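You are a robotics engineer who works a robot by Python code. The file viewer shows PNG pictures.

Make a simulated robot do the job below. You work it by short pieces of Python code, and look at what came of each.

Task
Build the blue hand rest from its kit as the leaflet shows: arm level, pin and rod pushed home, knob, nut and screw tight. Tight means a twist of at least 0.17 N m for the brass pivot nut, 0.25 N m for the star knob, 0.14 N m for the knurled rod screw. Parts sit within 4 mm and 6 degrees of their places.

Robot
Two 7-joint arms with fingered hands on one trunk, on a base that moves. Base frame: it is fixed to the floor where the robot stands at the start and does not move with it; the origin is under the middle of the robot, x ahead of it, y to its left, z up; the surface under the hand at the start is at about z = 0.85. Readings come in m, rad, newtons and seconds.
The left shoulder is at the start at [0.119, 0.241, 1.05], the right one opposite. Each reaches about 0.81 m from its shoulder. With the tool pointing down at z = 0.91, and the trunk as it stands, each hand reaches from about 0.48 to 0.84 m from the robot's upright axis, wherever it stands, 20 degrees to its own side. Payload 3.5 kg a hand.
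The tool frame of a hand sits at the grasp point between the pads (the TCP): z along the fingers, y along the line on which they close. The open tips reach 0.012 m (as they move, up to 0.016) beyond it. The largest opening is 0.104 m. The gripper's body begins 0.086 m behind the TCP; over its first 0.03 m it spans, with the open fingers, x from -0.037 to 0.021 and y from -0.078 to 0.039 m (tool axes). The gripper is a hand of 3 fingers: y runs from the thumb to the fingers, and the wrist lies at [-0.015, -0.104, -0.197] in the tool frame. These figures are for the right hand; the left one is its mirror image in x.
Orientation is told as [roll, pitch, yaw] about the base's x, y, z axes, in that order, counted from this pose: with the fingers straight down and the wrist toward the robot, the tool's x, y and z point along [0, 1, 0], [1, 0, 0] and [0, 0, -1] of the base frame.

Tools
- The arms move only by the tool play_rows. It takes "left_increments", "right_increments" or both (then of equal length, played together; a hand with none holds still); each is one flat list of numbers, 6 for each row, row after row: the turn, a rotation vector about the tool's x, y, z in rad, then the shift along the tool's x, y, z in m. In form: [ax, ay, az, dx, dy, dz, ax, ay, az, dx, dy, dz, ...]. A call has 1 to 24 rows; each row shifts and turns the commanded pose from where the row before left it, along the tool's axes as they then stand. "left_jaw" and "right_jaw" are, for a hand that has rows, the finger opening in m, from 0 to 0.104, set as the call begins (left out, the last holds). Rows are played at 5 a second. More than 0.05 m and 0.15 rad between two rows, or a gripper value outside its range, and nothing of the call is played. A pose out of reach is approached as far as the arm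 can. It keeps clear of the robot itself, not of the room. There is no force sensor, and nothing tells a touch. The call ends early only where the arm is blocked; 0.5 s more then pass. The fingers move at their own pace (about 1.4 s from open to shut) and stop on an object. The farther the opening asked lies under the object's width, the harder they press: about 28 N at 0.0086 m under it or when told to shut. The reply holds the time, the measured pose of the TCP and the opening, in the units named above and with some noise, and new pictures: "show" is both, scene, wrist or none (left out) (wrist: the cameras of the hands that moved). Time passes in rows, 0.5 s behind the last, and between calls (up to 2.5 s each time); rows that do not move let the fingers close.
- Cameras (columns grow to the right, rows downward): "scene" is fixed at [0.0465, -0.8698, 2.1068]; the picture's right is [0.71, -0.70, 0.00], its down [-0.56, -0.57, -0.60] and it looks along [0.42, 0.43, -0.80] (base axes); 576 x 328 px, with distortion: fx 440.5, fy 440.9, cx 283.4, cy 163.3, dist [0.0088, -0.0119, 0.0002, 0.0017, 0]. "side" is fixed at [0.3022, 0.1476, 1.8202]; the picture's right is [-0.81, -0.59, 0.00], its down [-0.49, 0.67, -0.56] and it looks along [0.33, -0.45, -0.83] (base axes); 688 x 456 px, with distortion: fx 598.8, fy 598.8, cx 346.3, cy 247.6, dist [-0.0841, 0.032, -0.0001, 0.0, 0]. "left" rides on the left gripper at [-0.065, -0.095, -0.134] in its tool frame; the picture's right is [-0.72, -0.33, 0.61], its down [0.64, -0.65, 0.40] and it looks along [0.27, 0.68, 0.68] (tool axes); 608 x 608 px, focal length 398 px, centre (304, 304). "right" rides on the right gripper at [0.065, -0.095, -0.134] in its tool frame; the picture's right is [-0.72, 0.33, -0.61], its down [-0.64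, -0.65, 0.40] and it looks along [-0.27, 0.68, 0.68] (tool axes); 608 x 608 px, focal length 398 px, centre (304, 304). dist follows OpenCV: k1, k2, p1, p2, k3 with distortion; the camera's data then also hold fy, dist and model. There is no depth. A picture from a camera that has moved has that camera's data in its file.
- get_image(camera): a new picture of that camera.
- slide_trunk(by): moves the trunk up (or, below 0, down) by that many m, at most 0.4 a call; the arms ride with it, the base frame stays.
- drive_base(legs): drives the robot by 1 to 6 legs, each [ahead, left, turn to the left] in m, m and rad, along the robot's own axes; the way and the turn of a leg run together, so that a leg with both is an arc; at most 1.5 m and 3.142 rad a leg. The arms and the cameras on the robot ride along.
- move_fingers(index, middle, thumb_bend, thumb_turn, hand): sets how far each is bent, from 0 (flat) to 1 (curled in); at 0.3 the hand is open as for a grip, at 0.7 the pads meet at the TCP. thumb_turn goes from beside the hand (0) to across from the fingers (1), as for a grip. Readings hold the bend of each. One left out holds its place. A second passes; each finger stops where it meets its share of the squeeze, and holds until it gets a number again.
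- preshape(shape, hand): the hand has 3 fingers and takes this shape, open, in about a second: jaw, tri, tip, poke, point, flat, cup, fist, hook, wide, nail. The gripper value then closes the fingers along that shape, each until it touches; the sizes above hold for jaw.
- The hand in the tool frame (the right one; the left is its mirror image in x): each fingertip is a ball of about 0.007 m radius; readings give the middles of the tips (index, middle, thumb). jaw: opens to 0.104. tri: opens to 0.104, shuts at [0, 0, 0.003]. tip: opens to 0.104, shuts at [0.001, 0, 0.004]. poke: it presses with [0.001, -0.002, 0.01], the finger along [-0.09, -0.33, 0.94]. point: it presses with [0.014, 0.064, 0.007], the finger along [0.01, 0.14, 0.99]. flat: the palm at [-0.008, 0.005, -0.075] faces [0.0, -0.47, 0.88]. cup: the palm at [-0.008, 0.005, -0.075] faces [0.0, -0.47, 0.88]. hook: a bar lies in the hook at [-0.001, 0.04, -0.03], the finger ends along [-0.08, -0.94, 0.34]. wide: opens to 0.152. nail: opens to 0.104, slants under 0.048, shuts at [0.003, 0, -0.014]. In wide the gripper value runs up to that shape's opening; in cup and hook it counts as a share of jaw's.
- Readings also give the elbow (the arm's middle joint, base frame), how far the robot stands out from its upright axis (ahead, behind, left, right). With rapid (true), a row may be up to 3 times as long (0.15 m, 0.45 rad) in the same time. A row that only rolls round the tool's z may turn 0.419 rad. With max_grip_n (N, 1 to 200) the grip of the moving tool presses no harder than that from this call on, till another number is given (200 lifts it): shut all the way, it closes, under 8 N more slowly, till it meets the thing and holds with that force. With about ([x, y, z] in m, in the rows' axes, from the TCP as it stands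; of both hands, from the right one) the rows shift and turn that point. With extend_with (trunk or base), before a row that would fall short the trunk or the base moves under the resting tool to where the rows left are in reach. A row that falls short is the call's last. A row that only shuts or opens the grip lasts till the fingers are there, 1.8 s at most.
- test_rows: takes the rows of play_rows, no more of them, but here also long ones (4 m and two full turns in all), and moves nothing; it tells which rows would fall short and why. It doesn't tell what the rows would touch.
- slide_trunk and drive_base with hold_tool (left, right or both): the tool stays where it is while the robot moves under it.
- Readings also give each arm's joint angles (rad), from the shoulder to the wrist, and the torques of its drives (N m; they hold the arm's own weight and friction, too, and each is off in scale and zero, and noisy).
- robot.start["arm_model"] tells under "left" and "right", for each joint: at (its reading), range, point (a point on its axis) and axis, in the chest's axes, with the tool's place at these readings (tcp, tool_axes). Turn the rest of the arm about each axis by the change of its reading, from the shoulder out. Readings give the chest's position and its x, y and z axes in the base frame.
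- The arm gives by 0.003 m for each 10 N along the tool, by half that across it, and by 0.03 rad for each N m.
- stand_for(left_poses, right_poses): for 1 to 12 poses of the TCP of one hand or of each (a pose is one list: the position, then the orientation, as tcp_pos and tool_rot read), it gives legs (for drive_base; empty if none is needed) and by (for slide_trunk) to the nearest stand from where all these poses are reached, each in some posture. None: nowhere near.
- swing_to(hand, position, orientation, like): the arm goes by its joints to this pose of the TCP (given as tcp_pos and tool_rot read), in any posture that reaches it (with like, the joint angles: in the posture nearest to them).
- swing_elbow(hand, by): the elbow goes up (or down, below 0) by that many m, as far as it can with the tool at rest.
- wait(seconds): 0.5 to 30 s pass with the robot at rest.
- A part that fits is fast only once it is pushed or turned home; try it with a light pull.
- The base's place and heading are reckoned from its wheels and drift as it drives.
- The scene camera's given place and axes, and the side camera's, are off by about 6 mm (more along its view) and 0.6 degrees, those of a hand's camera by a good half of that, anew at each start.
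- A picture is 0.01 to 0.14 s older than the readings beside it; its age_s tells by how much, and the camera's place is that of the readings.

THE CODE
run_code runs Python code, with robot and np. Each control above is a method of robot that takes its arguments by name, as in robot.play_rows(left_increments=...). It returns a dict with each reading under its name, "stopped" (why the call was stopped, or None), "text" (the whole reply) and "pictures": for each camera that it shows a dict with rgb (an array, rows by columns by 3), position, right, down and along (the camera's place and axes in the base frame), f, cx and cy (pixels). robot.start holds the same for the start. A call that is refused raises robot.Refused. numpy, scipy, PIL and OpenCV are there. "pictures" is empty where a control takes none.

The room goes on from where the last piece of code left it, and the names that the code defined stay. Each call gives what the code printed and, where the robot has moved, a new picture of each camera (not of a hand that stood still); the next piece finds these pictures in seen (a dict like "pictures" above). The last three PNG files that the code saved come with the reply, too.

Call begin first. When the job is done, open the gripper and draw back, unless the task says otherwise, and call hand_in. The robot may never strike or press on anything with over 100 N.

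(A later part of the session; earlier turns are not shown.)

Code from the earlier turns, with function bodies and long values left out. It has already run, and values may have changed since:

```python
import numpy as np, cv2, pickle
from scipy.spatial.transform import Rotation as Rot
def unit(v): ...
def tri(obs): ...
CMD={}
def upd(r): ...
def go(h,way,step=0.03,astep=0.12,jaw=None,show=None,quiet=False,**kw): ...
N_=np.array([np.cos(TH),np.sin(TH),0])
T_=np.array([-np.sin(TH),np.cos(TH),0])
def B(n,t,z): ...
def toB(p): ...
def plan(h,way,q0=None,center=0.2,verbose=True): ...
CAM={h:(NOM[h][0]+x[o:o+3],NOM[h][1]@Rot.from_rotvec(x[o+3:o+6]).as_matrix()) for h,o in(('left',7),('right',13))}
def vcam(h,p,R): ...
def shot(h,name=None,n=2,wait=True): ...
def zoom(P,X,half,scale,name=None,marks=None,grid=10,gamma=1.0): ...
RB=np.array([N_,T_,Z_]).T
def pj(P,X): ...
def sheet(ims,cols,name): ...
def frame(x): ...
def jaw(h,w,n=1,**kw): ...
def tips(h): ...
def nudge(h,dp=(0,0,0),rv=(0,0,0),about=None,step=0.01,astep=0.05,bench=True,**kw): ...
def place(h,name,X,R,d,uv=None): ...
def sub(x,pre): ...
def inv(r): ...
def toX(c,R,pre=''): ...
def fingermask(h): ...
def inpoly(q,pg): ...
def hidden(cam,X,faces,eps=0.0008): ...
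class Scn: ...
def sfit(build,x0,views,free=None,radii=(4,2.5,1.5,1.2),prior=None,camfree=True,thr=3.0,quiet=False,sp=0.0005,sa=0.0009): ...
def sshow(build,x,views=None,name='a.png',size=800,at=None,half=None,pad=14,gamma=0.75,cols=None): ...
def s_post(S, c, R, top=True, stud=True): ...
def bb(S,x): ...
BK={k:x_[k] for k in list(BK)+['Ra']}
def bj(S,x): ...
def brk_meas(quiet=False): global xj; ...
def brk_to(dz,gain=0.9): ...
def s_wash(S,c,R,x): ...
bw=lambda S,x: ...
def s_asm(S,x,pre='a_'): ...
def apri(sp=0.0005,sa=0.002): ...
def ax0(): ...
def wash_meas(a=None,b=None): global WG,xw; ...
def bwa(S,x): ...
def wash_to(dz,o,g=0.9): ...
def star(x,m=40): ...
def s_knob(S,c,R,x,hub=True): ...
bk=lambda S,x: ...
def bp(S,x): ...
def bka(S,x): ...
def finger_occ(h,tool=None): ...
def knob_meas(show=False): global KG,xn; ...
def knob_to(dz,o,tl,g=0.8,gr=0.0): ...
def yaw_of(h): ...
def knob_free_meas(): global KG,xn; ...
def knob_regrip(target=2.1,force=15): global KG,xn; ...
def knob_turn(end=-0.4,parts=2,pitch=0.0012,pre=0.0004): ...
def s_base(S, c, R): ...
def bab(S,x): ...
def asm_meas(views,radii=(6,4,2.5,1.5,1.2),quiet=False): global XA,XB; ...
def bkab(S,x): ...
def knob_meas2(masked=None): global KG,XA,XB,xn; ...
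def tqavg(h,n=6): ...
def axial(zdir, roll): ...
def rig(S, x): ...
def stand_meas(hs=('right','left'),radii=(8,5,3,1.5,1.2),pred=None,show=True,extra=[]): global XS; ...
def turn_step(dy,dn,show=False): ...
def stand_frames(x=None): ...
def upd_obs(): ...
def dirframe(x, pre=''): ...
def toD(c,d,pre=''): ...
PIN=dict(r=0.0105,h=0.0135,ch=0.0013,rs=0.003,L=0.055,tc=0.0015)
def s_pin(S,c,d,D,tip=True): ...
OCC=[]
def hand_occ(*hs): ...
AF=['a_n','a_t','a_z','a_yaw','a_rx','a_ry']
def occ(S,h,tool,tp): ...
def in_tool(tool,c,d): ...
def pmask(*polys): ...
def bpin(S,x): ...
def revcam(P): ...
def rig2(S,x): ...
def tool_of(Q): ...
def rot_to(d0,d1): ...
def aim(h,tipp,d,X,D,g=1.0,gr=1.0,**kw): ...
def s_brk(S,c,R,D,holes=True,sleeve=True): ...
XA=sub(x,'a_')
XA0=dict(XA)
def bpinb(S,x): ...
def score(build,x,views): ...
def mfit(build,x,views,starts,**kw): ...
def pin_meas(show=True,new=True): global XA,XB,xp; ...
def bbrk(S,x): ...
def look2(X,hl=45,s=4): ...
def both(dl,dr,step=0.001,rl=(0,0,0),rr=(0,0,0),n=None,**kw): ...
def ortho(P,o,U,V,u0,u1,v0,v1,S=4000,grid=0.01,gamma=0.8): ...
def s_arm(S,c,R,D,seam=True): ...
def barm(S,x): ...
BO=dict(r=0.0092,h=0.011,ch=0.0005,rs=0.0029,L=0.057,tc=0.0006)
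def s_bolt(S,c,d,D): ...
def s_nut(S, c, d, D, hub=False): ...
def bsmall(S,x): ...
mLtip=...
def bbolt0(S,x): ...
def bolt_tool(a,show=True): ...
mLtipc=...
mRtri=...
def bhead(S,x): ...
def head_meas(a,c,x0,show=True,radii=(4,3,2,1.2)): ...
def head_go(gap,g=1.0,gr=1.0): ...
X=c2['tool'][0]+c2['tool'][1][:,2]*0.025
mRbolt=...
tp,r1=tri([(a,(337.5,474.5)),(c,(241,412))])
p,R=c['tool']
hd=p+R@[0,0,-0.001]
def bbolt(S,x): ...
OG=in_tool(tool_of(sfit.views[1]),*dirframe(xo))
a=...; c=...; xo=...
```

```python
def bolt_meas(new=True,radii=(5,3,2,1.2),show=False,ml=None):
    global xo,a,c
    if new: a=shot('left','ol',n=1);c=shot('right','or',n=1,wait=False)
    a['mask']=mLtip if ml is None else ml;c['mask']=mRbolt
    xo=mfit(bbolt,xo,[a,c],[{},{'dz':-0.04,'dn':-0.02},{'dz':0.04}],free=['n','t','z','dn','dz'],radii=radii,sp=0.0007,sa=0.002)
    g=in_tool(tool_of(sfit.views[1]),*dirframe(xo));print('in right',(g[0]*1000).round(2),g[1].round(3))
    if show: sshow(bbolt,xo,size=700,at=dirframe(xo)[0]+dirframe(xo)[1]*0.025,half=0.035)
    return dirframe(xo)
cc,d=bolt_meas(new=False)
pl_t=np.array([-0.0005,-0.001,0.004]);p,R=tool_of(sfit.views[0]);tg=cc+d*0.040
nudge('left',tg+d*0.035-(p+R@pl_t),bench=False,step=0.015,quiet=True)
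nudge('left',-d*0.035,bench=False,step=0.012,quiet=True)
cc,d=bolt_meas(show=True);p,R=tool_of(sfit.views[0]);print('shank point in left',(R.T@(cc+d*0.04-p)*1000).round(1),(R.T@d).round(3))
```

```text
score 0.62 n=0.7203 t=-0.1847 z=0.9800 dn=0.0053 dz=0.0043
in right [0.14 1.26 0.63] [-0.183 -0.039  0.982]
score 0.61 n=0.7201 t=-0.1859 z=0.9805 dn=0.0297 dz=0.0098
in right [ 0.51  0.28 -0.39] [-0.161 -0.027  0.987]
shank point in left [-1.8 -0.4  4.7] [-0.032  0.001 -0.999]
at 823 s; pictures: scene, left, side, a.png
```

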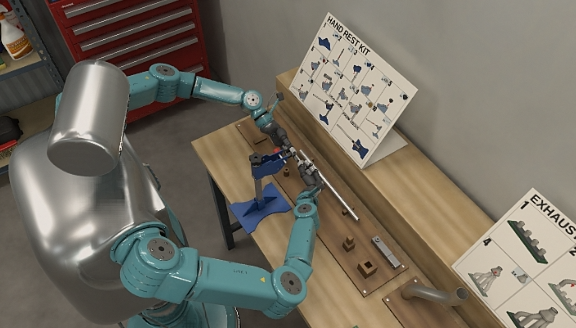

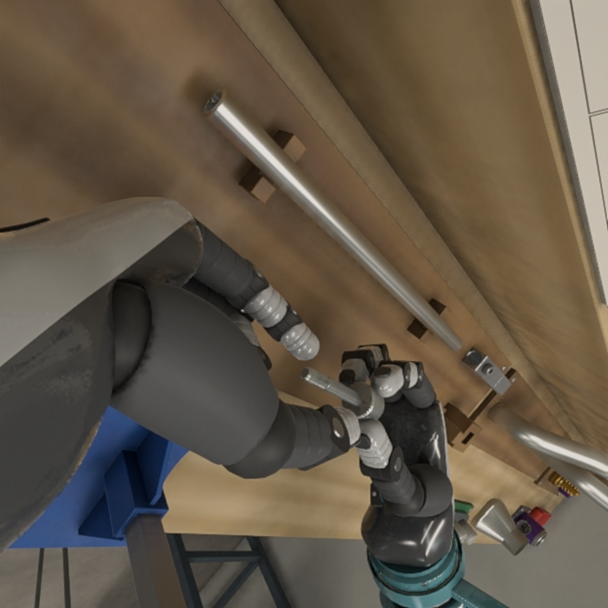

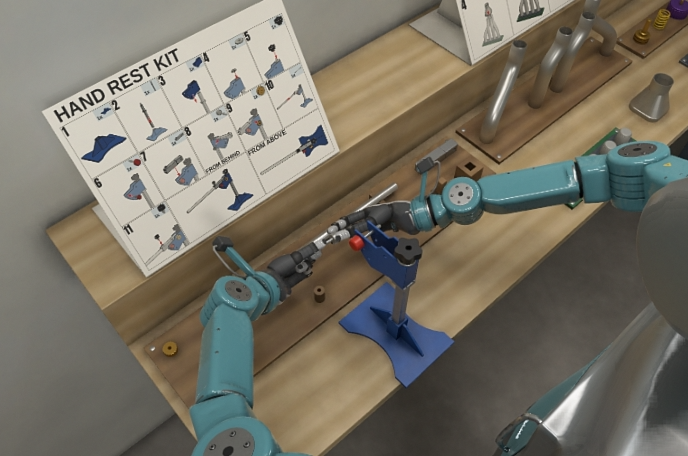

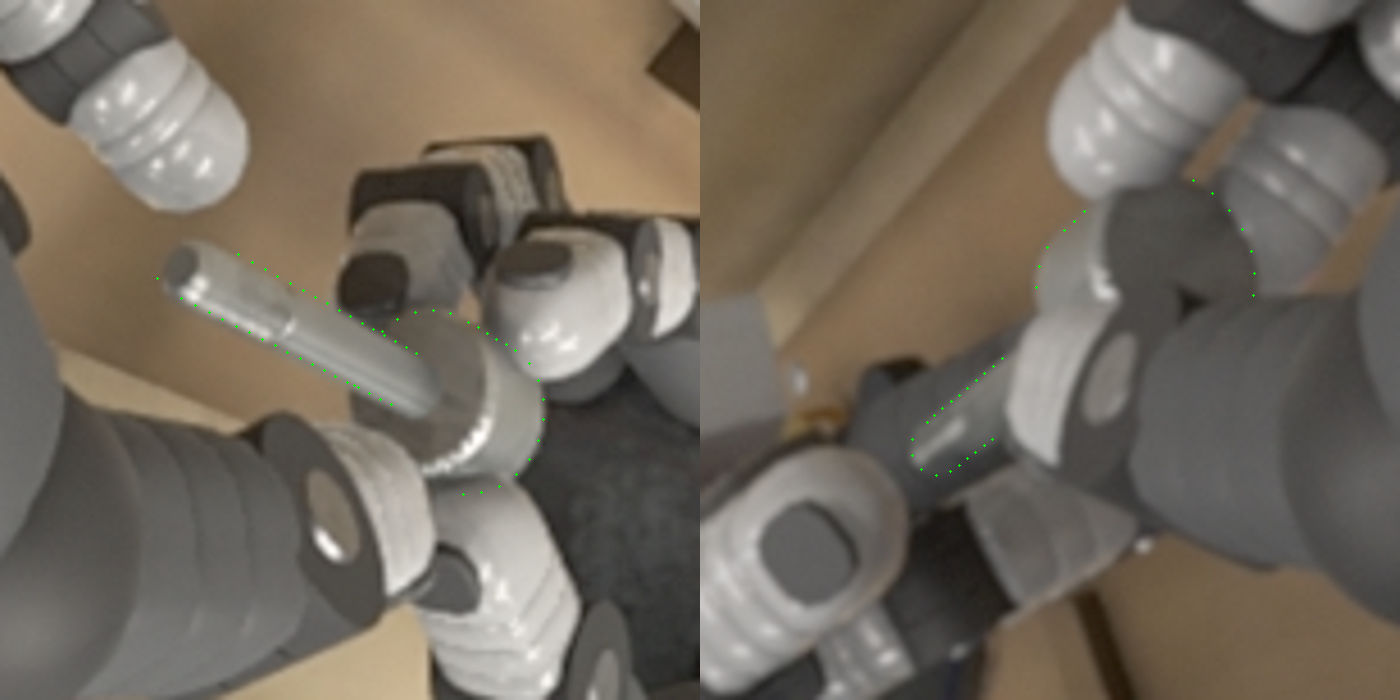

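```python
tg=cc+d*0.033
nudge('left',tg-(p+R@np.array([-0.0003,-0.001,0.004])),bench=False,step=0.004,quiet=True)
jaw('left',0.014,2)
jaw('left',0.0,4,max_grip_n=7);tips('left')
a=shot('left','ol',n=1);c=shot('right','or',n=1,wait=False)
sheet([zoom(a,cc+d*0.02,60,5.5,gamma=0.75),zoom(c,cc+d*0.02,60,5.5,gamma=0.75)],2,'a.png')
```

```text
tip w 0.0018 [[-0.0016, 0.0067, 0.0041], [0.0092, -0.0037, -0.0549], [-0.0003, -0.0089, 0.0029]] [0.69, 0.98, 0.69, 1.0]
at 828 s; pictures: scene, left, side, a.png
```

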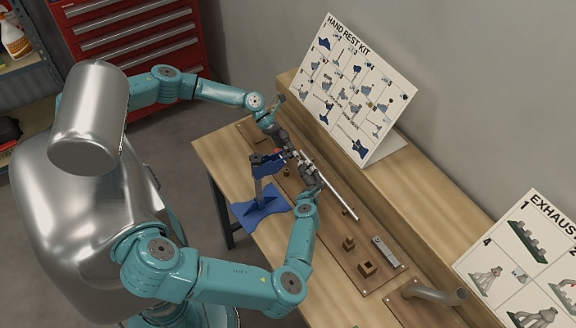

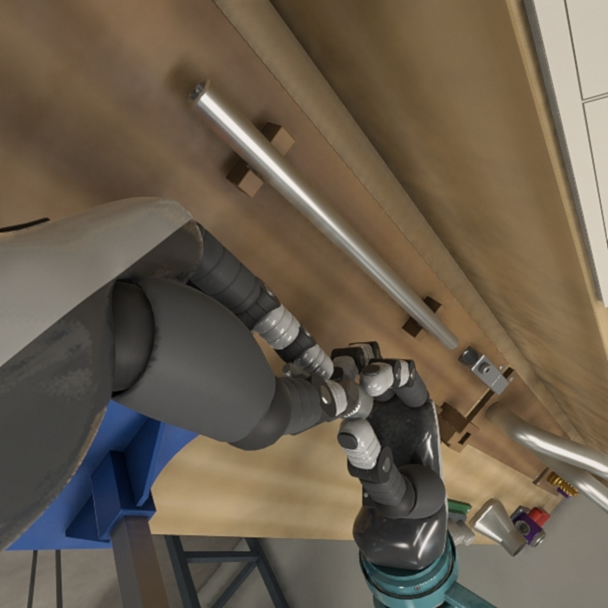

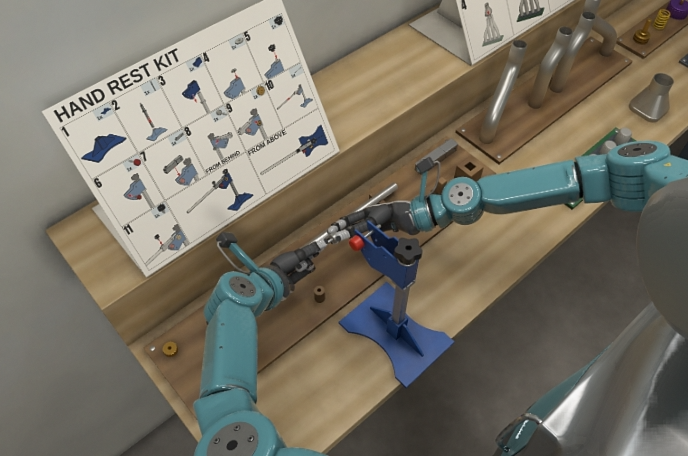

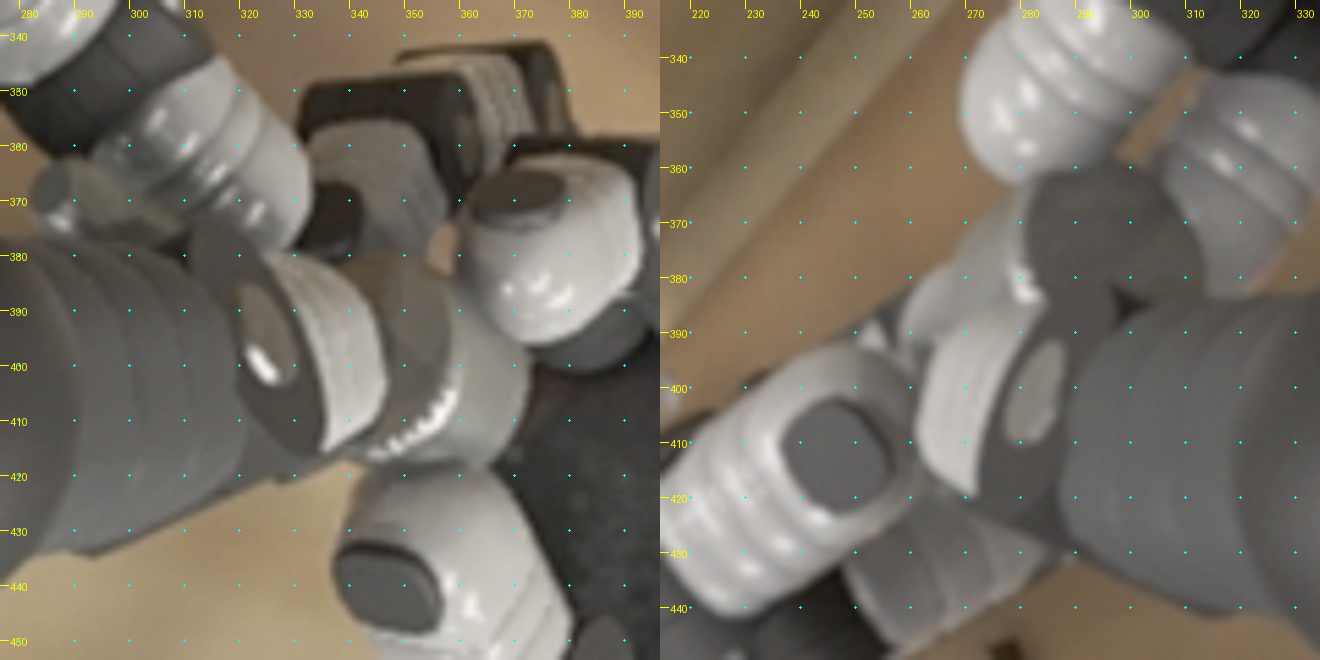

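```python
jaw('right',0.035,3);tips('left')
p,R=CMD['right'];Rn=axial(unit(d+RB@[0.02,0,0.02]),1.45)
nudge('right',-d*0.001,Rot.from_matrix(Rn@R.T).as_rotvec(),bench=False,astep=0.12,quiet=True)
a=shot('left','ol',n=1);c=shot('right','or',n=1,wait=False)
def bbolt2(S,x):
    c,d=dirframe(x);s_bolt(S,c,d,BO)
mLtipc2=mLtipc.copy();mLtipc2[358:376,276:300]=255
a['mask']=mLtipc2;c['mask']=mRtri.copy()
cv2.fillPoly(c['mask'],[np.array([(150,370),(250,360),(262,400),(250,450),(150,470)],np.int32)],0)
xo=mfit(bbolt2,xo,[a,c],[{},{'z':-0.001,'dz':0.04},{'n':-0.001,'dn':0.04}],free=['n','t','z','dn','dz'],radii=(4,3,2,1.2),sp=0.0007,sa=0.002)
g=in_tool(tool_of(sfit.views[1]),*dirframe(xo));print('in right',(g[0]*1000).round(2),g[1].round(3))
sshow(bbolt2,xo,size=700,at=cc+d*0.015,half=0.035)
```

```text
tip w 0.0015 [[-0.0018, 0.0082, 0.0046], [0.0094, -0.0025, -0.0552], [-0.0003, -0.0089, 0.0029]] [0.68, 0.98, 0.69, 1.0]
score 0.65 n=0.7191 t=-0.1860 z=0.9784 dn=0.0643 dz=0.0555
in right [-1.09  2.47  0.04] [ 0.015 -0.025  1.   ]
at 832 s; pictures: scene, right, side, a.png
```

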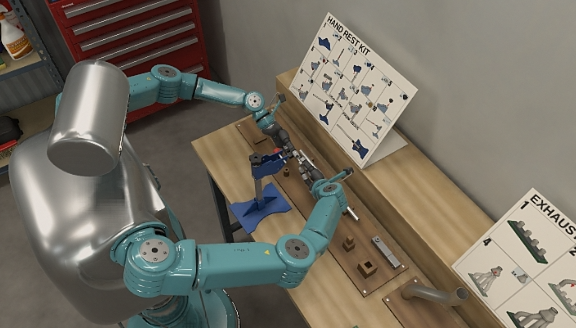

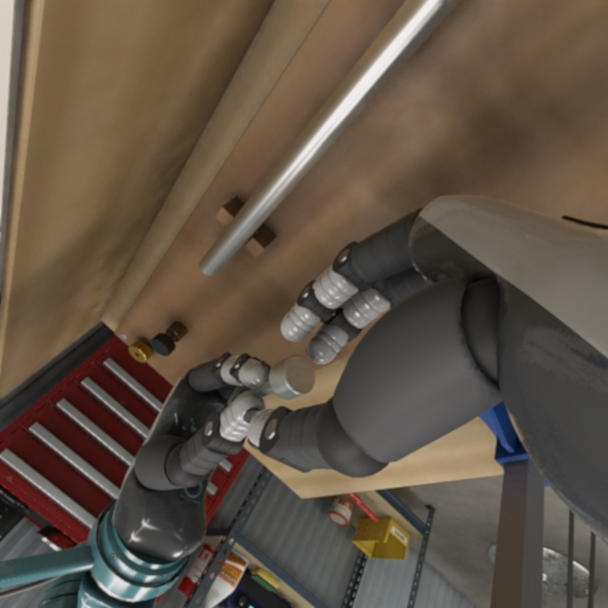

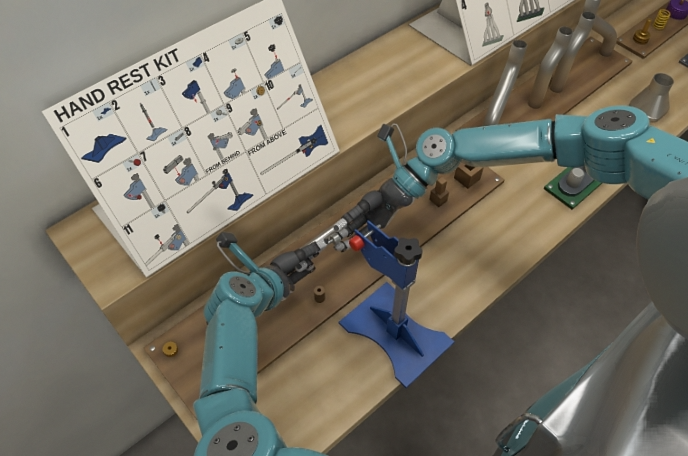

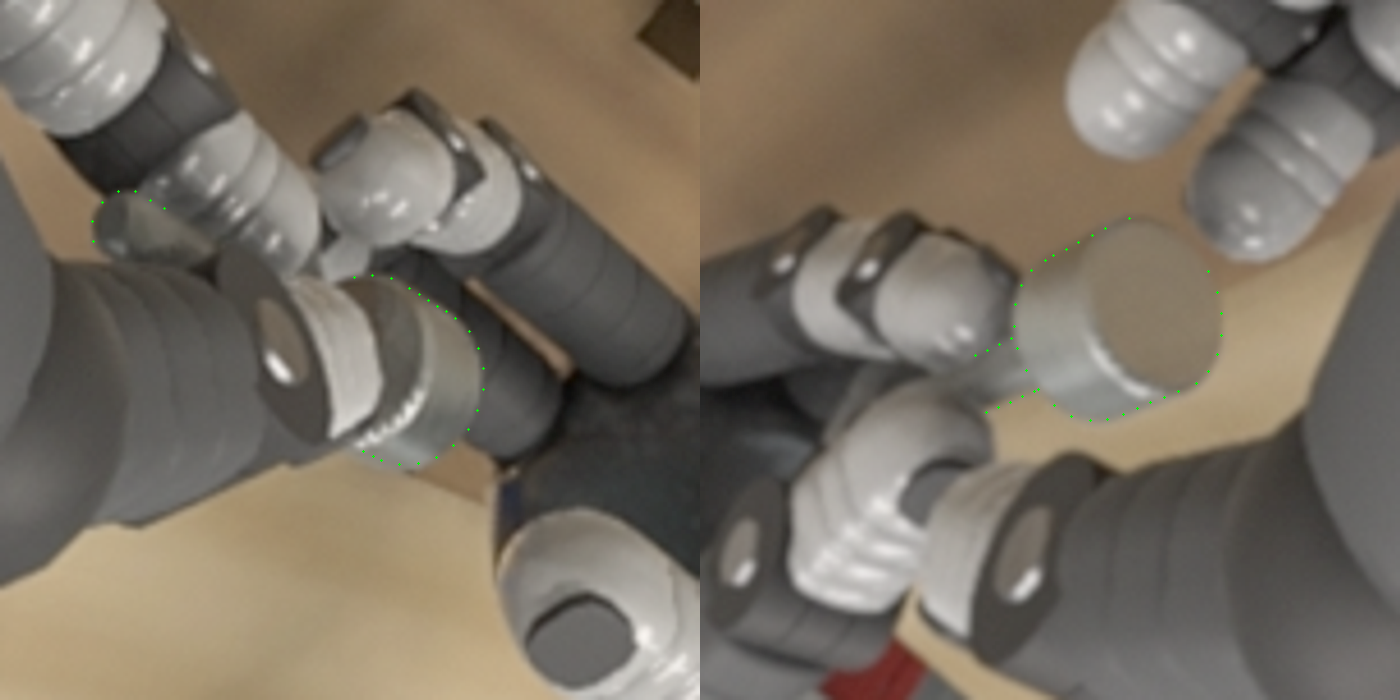

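```python
cc,d=dirframe(xo);p,R=tool_of(sfit.views[1])
nudge('right',cc-(p+R@[0,0.0008,-0.0032]),bench=False,step=0.002,quiet=True)
jaw('right',0.022,2)
jaw('right',0.0,4,max_grip_n=7);jaw('right',0.0,3,max_grip_n=14);tips('right')
a=shot('left','ol',n=1);c=shot('right','or',n=1,wait=False)
sheet([zoom(a,cc+d*0.012,60,5.5,gamma=0.75),zoom(c,cc+d*0.012,60,5.5,gamma=0.75)],2,'a.png')
```

```text
tri w 0.0109 [[0.0087, 0.0104, 0.0029], [-0.009, 0.0124, 0.0034], [0.0004, -0.0122, 0.0033]] [0.68, 0.66, 0.66, 1.0]
at 837 s; pictures: scene, right, side, a.png
```

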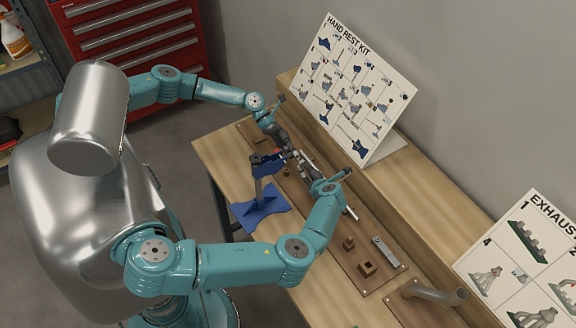

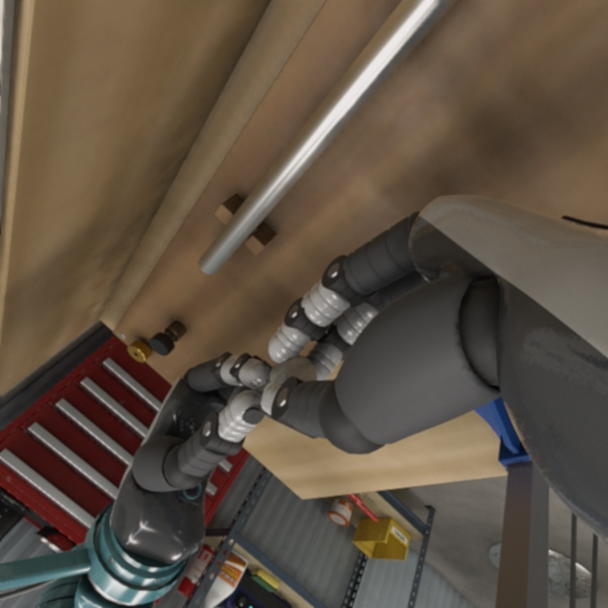

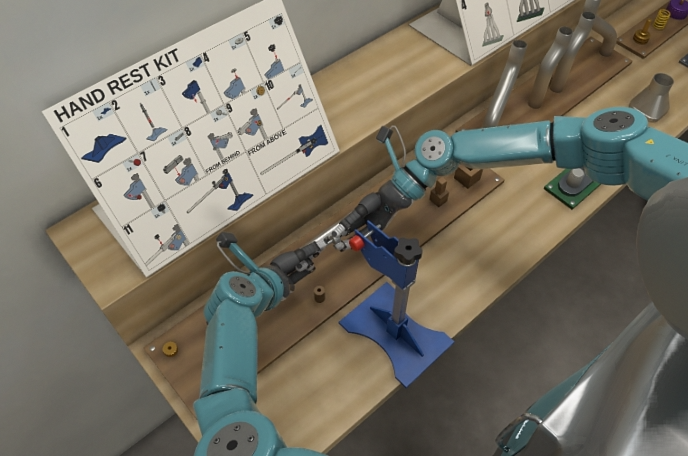

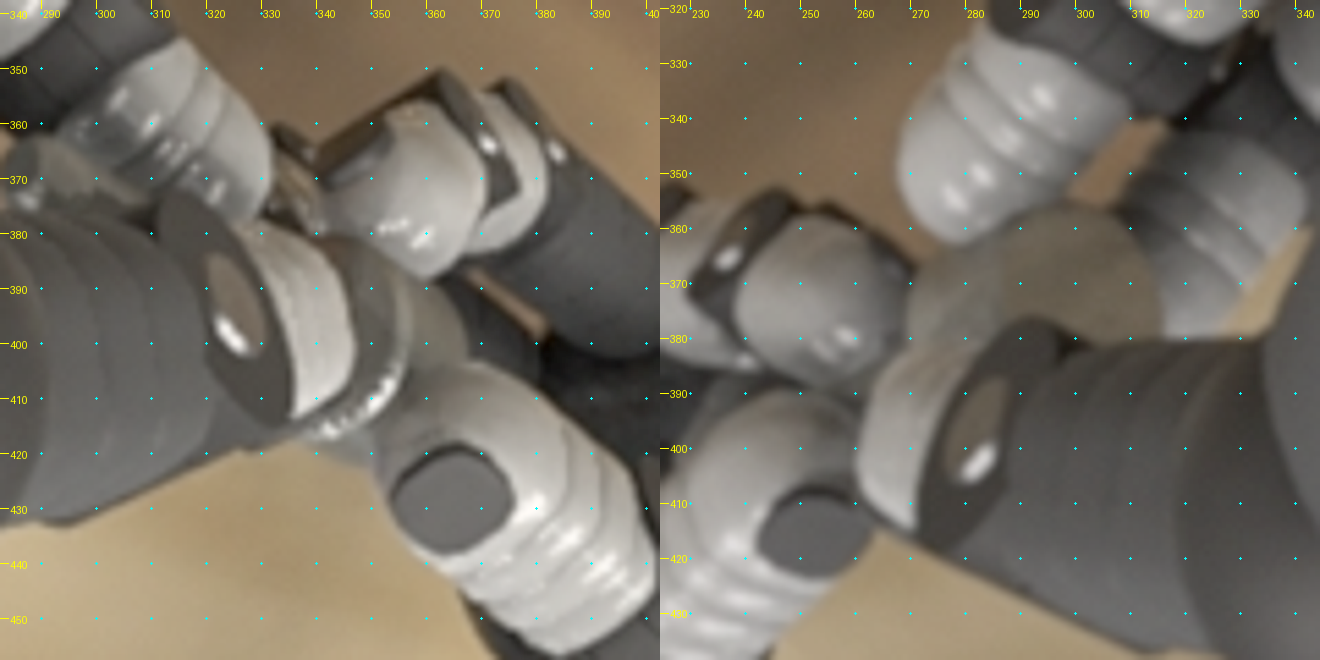

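```python
jaw('left',0.03,3)
nudge('left',(0.003,0.04,0.003),step=0.012,quiet=True);nudge('left',(0.025,0.02,-0.02),step=0.012,quiet=True)
xo.update(toD(cc,d))
cc,d=bolt_meas(show=True);tips('right')
OG=in_tool(tool_of(sfit.views[1]),cc,d)
ca,Ra=frame(XA0);H3=ca+Ra@[BK['w'],BK['yc'],BK['zc']];Db=-Ra[:,0]
def tool_for(g,X,D,R0_,L):
    # tool pose that puts the point L along the held axis at X, axis along D, nearest to R0_
    W=Rot.from_rotvec(rot_to(R0_@g[1],D)).as_matrix();R=W@R0_;return X-R@(g[0]+g[1]*L),R
pR,RR=tool_for(OG,H3-Db*0.02,Db,axial(T_,1.45),BO['L'])
plan('right',[(B(0.72,-0.275,0.99),None),(pR,RR),(pR+Db*0.063,None)])
pl,Rl=place('left','',H3,axial(-T_,0.4),0.27,(420,330));print(toB(pl))
plan('left',[(B(0.72,-0.06,1.0),None),(pl,Rl)])
```

```text
score 0.58 n=0.7183 t=-0.1828 z=0.9773 dn=0.0590 dz=0.0549
in right [-2.36  3.28  0.8 ] [ 0.007 -0.025  1.   ]
tri w 0.0099 [[0.0087, 0.0104, 0.004], [-0.01, 0.0125, 0.0038], [-0.0011, -0.0123, 0.0016]] [0.68, 0.65, 0.66, 1.0]
 plan [ 0.72  -0.275  0.99 ] clear 0.068 wrist-hold margin 0.86 err 0.0000 [ 0.91  0.5  -0.85  1.03  1.82 -1.15  1.63]
 plan [ 0.624 -0.27   1.04 ] clear 0.091 palm-hold margin 0.85 err 0.0000 [ 0.75  0.76 -0.78  1.66  1.71 -1.14  1.99]
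 plan [ 0.624 -0.207  1.04 ] clear 0.037 palm-brk margin 0.83 err 0.0000 [ 0.8   0.63 -0.87  1.68  1.58 -1.08  2.14]
[ 0.5619 -0.0957  1.022 ]
 plan [ 0.72 -0.06  1.  ] clear 0.079 cam-shelf margin 0.88 err 0.0000 [ 0.89  0.54 -0.82  1.09  1.79 -1.12  1.52]
 plan [ 0.562 -0.096  1.022] clear 0.102 palm-brk margin 0.52 err 0.0000 [ 0.08  0.71 -0.48  2.    1.46 -0.44  1.02]
at 842 s; pictures: scene, left, side, a.png
```

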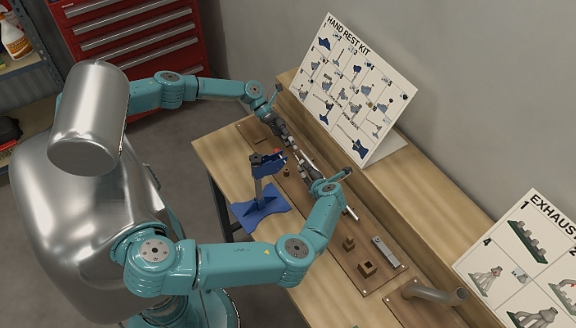

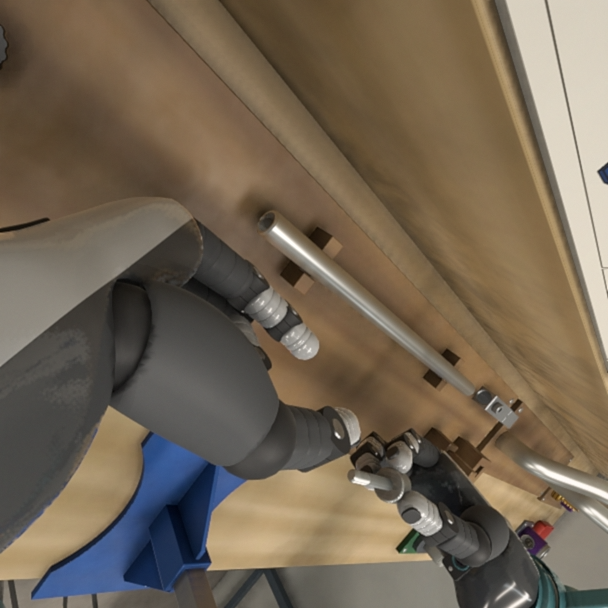

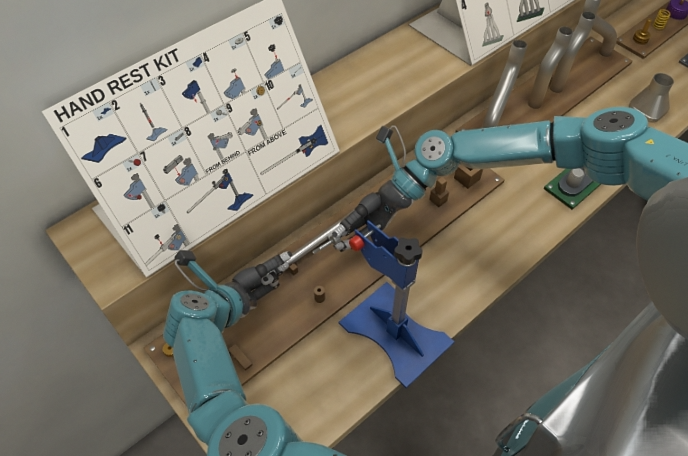

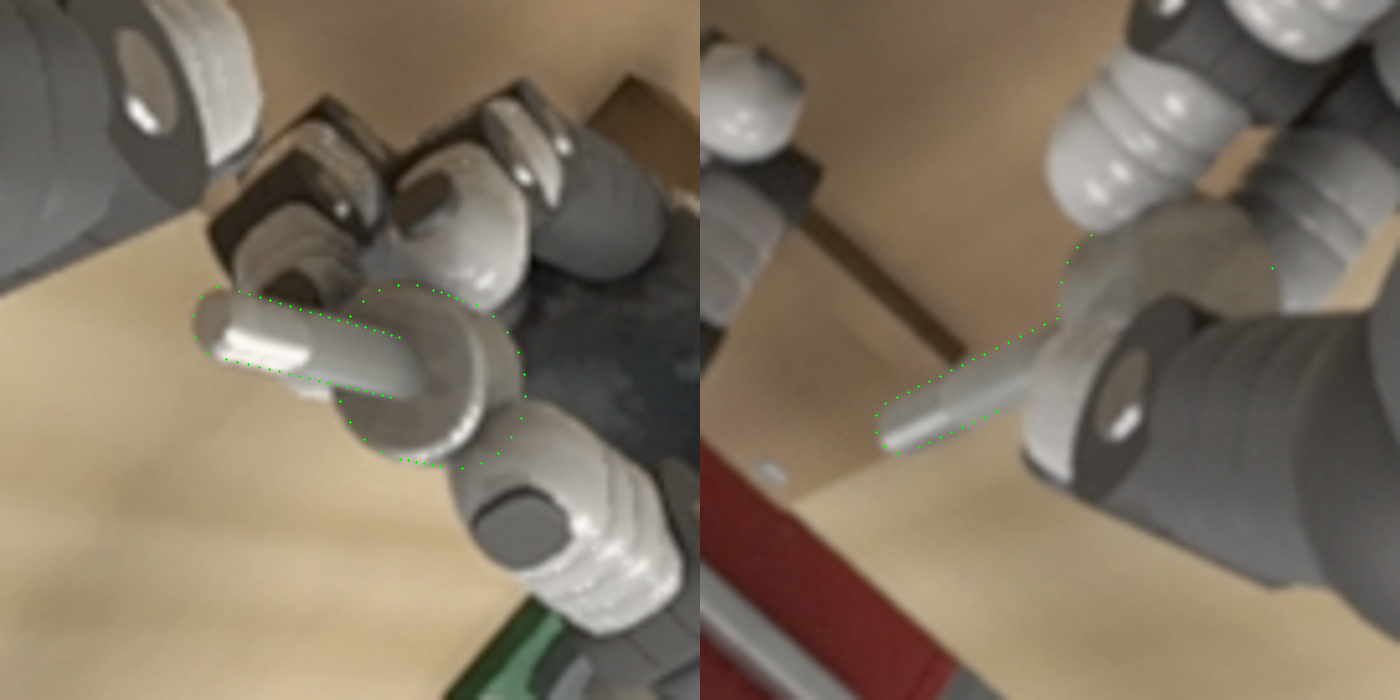

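```python
OG=(np.array([-0.0006,0.0007,-0.0028]),OG[1])
pR,RR=tool_for(OG,H3-Db*0.015,Db,axial(T_,1.0),BO['L'])
Xv=H3-Db*0.04
Rl=axial(unit(-T_-0.35*N_),2.2);pl,_=place('left','',Xv,Rl,0.30,(440,340));print(toB(pl),toB(pl+Rl@CAM['left'][0]))
r1=plan('left',[(B(0.73,-0.08,1.02),None),(pl,Rl)])
go('right',[(B(0.72,-0.275,0.99),None),(pR,RR)],step=0.02,astep=0.1,quiet=True)
```

```text
[ 0.6651 -0.11    1.1029] [ 0.8065 -0.0223  1.1407]
 plan [ 0.73 -0.08  1.02] clear 0.077 palm-shelf margin 0.87 err 0.0000 [ 0.95  0.51 -0.85  1.09  1.77 -1.12  1.58]
 plan [ 0.665 -0.11   1.103] clear 0.079 cam-leaf margin 0.00 err 0.0056 [ 1.47  0.09 -1.54  0.21  2.41 -2.01  1.82]
at 845 s; pictures: scene, right, side
```

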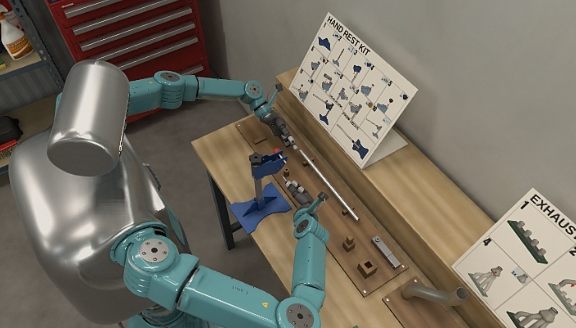

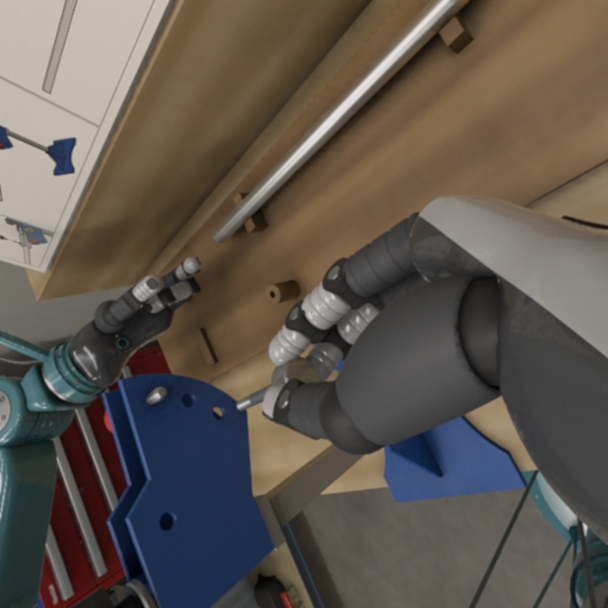

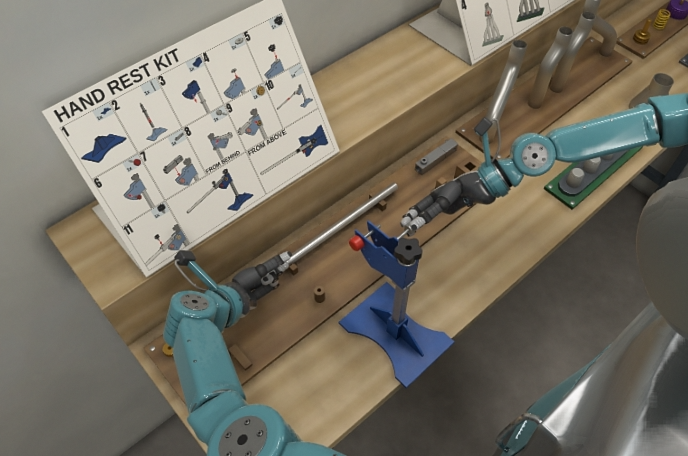

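```python
Rl=axial(-T_,2.2);pl=B(0.695,-0.115,1.02);V_=vcam('left',pl,Rl);print(pj(V_,np.array([Xv])),toB(V_['position']))
r1=plan('left',[(B(0.72,-0.085,1.0),axial(-T_,1.6)),(pl,Rl)])
if r1[-1][2]<0.001 and min(r[0][0] for r in r1)>0.02:
    go('left',[(B(0.72,-0.085,1.0),axial(-T_,1.6)),(pl,Rl)],step=0.02,quiet=True)
def bob(S,x):
    for o in OCC: occ(S,*o)
    s_bolt(S,*dirframe(x),BO);ca,Ra=frame(sub(x,'a_'));s_brk(S,ca,Ra,BK);s_post(S,ca-Ra[:,2]*0.0015,Ra,top=False,stud=False)
    hp=ca+Ra@[-BK['w']-PIN['h'],BK['ya'],BK['za']-0.0004]
    if S.vis: S.cyl(hp,hp+Ra[:,0]*PIN['h'],PIN['r']+0.0005,0,0);S.cyl(hp,hp+Ra[:,0]*PIN['L'],PIN['rs']+0.0008,0,0)
def bob_meas(hole,new=True,show=True,ml=None,radii=(3,2,1.2,1.2)):
    global xo,XA,a,c,OG
    if new: a=shot('left','ol',n=1);c=shot('right','or',n=1,wait=False)
    a['mask']=mLtip if ml is None else ml;c['mask']=mRbolt;hand_occ('right')
    p,R=c['tool'];x=dict(toD(p+R@OG[0],R@OG[1]),**ax0())
    pr={k:(x[k],0.0008) for k in 'ntz'};pr.update(dn=(x['dn'],0.03),dz=(x['dz'],0.03),a_z=(XA0['z'],0.0005),a_n=(x['a_n'],0.001),a_t=(x['a_t'],0.001))
    xo=mfit(bob,x,[a,c],[{},{'dz':-0.03},{'a_t':0.0015},{'a_t':-0.0015}],free=['n','t','z','dn','dz']+AF,radii=radii,prior=pr,sp=0.0008,sa=0.002)
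    XA=sub(xo,'a_');ca,Ra=frame(XA);hd,d=dirframe(xo);tp=hd+d*BO['L'];H=ca+Ra@[BK['w'],*hole]
    g=in_tool(tool_of(sfit.views[1]),hd,d)
    print('tip-hole',(Ra.T@(tp-H)*1000).round(2),'dir',(Ra.T@d).round(3),'in tool',(g[0]*1000).round(1),g[1].round(3))
    if show: sshow(bob,xo,size=750,at=H+Ra[:,0]*0.015,half=0.05)
    return tp,d,H,-Ra[:,0],g
XA=dict(XA0);h3=(BK['yc'],BK['zc'])
tp,d,H,Db,g=bob_meas(h3)
```

```text
[[329.5305 449.1616]] [0.7995 0.0145 1.0578]
 plan [ 0.72  -0.085  1.   ] clear 0.064 cam-leaf margin 0.70 err 0.0000 [ 1.02  0.42 -0.88  0.89  1.82 -1.31  1.71]
 plan [ 0.695 -0.115  1.02 ] clear 0.038 cam-shelf margin 0.30 err 0.0000 [ 1.18  0.2  -0.89  0.46  1.89 -1.71  2.04]
score 0.67 n=0.6219 t=-0.2667 z=1.0352 dn=-0.0296 dz=-0.0522 a_n=0.5592 a_t=-0.1809 a_z=1.0956 a_yaw=-1.5739 a_rx=-0.0041 a_ry=0.0045
tip-hole [16.53 -2.06 -3.97] dir [-0.998 -0.032 -0.057] in tool [-1.1  0.7 -2.5] [-0.034  0.01   0.999]
at 848 s; pictures: scene, left, side, a.png
```

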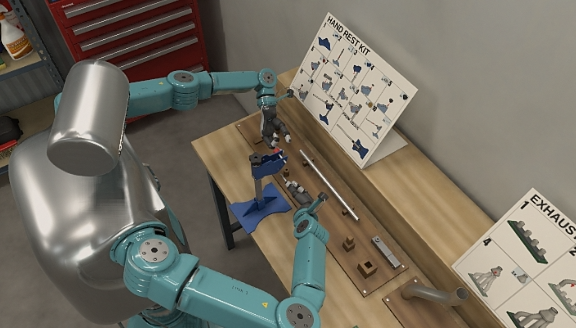

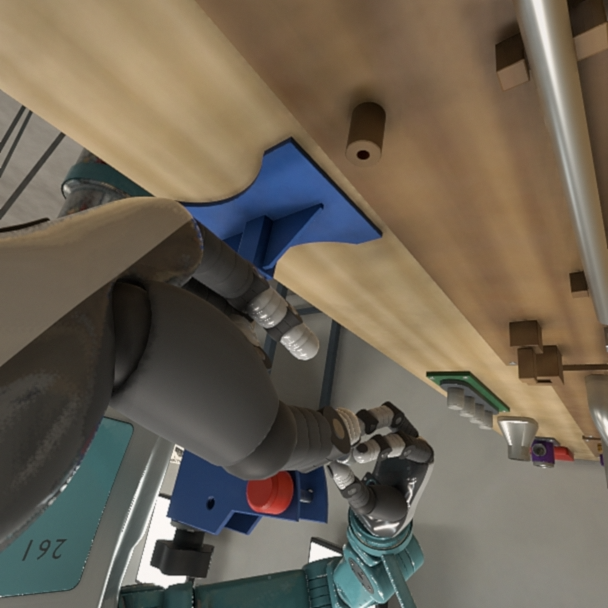

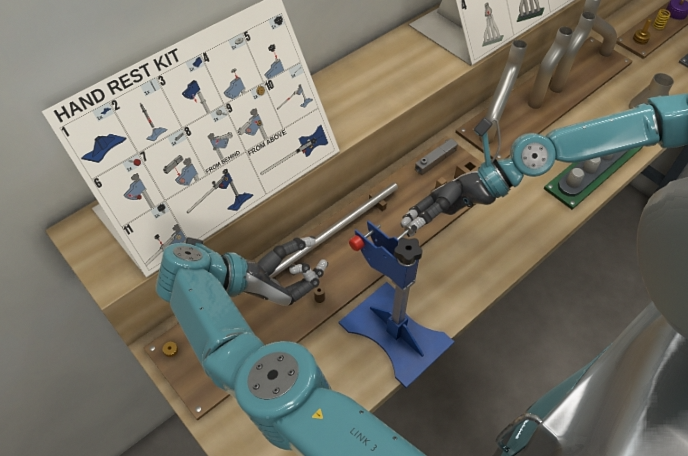

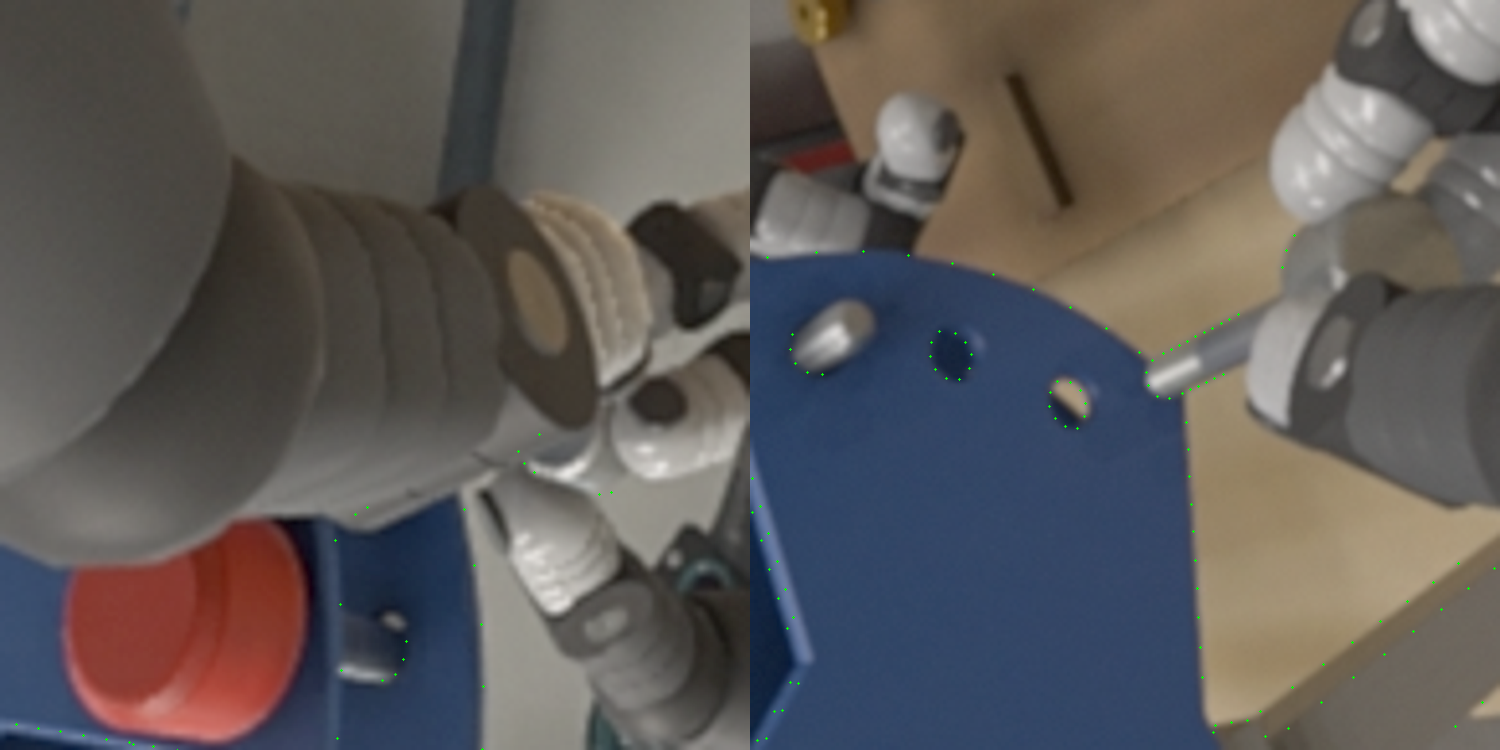

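```python
OG=(g[0],g[1])
nudge('left',(0.0,0.0,0.055),step=0.02,quiet=True)
aim('right',tp,d,H-Db*0.009,Db,g=0.9,gr=0.8,step=0.004,quiet=True)
tp,d,H,Db,g=bob_meas(h3)
```

```text
score 0.54 n=0.6219 t=-0.2575 z=1.0361 dn=0.0143 dz=-0.0520 a_n=0.5594 a_t=-0.1806 a_z=1.0958 a_yaw=-1.5738 a_rx=-0.0112 a_ry=-0.0027
tip-hole [ 7.22  0.56 -3.  ] dir [-0.999  0.012 -0.049] in tool [-2.3  0.8  1.3] [-0.046  0.055  0.997]
at 850 s; pictures: scene, right, left, side, a.png
```

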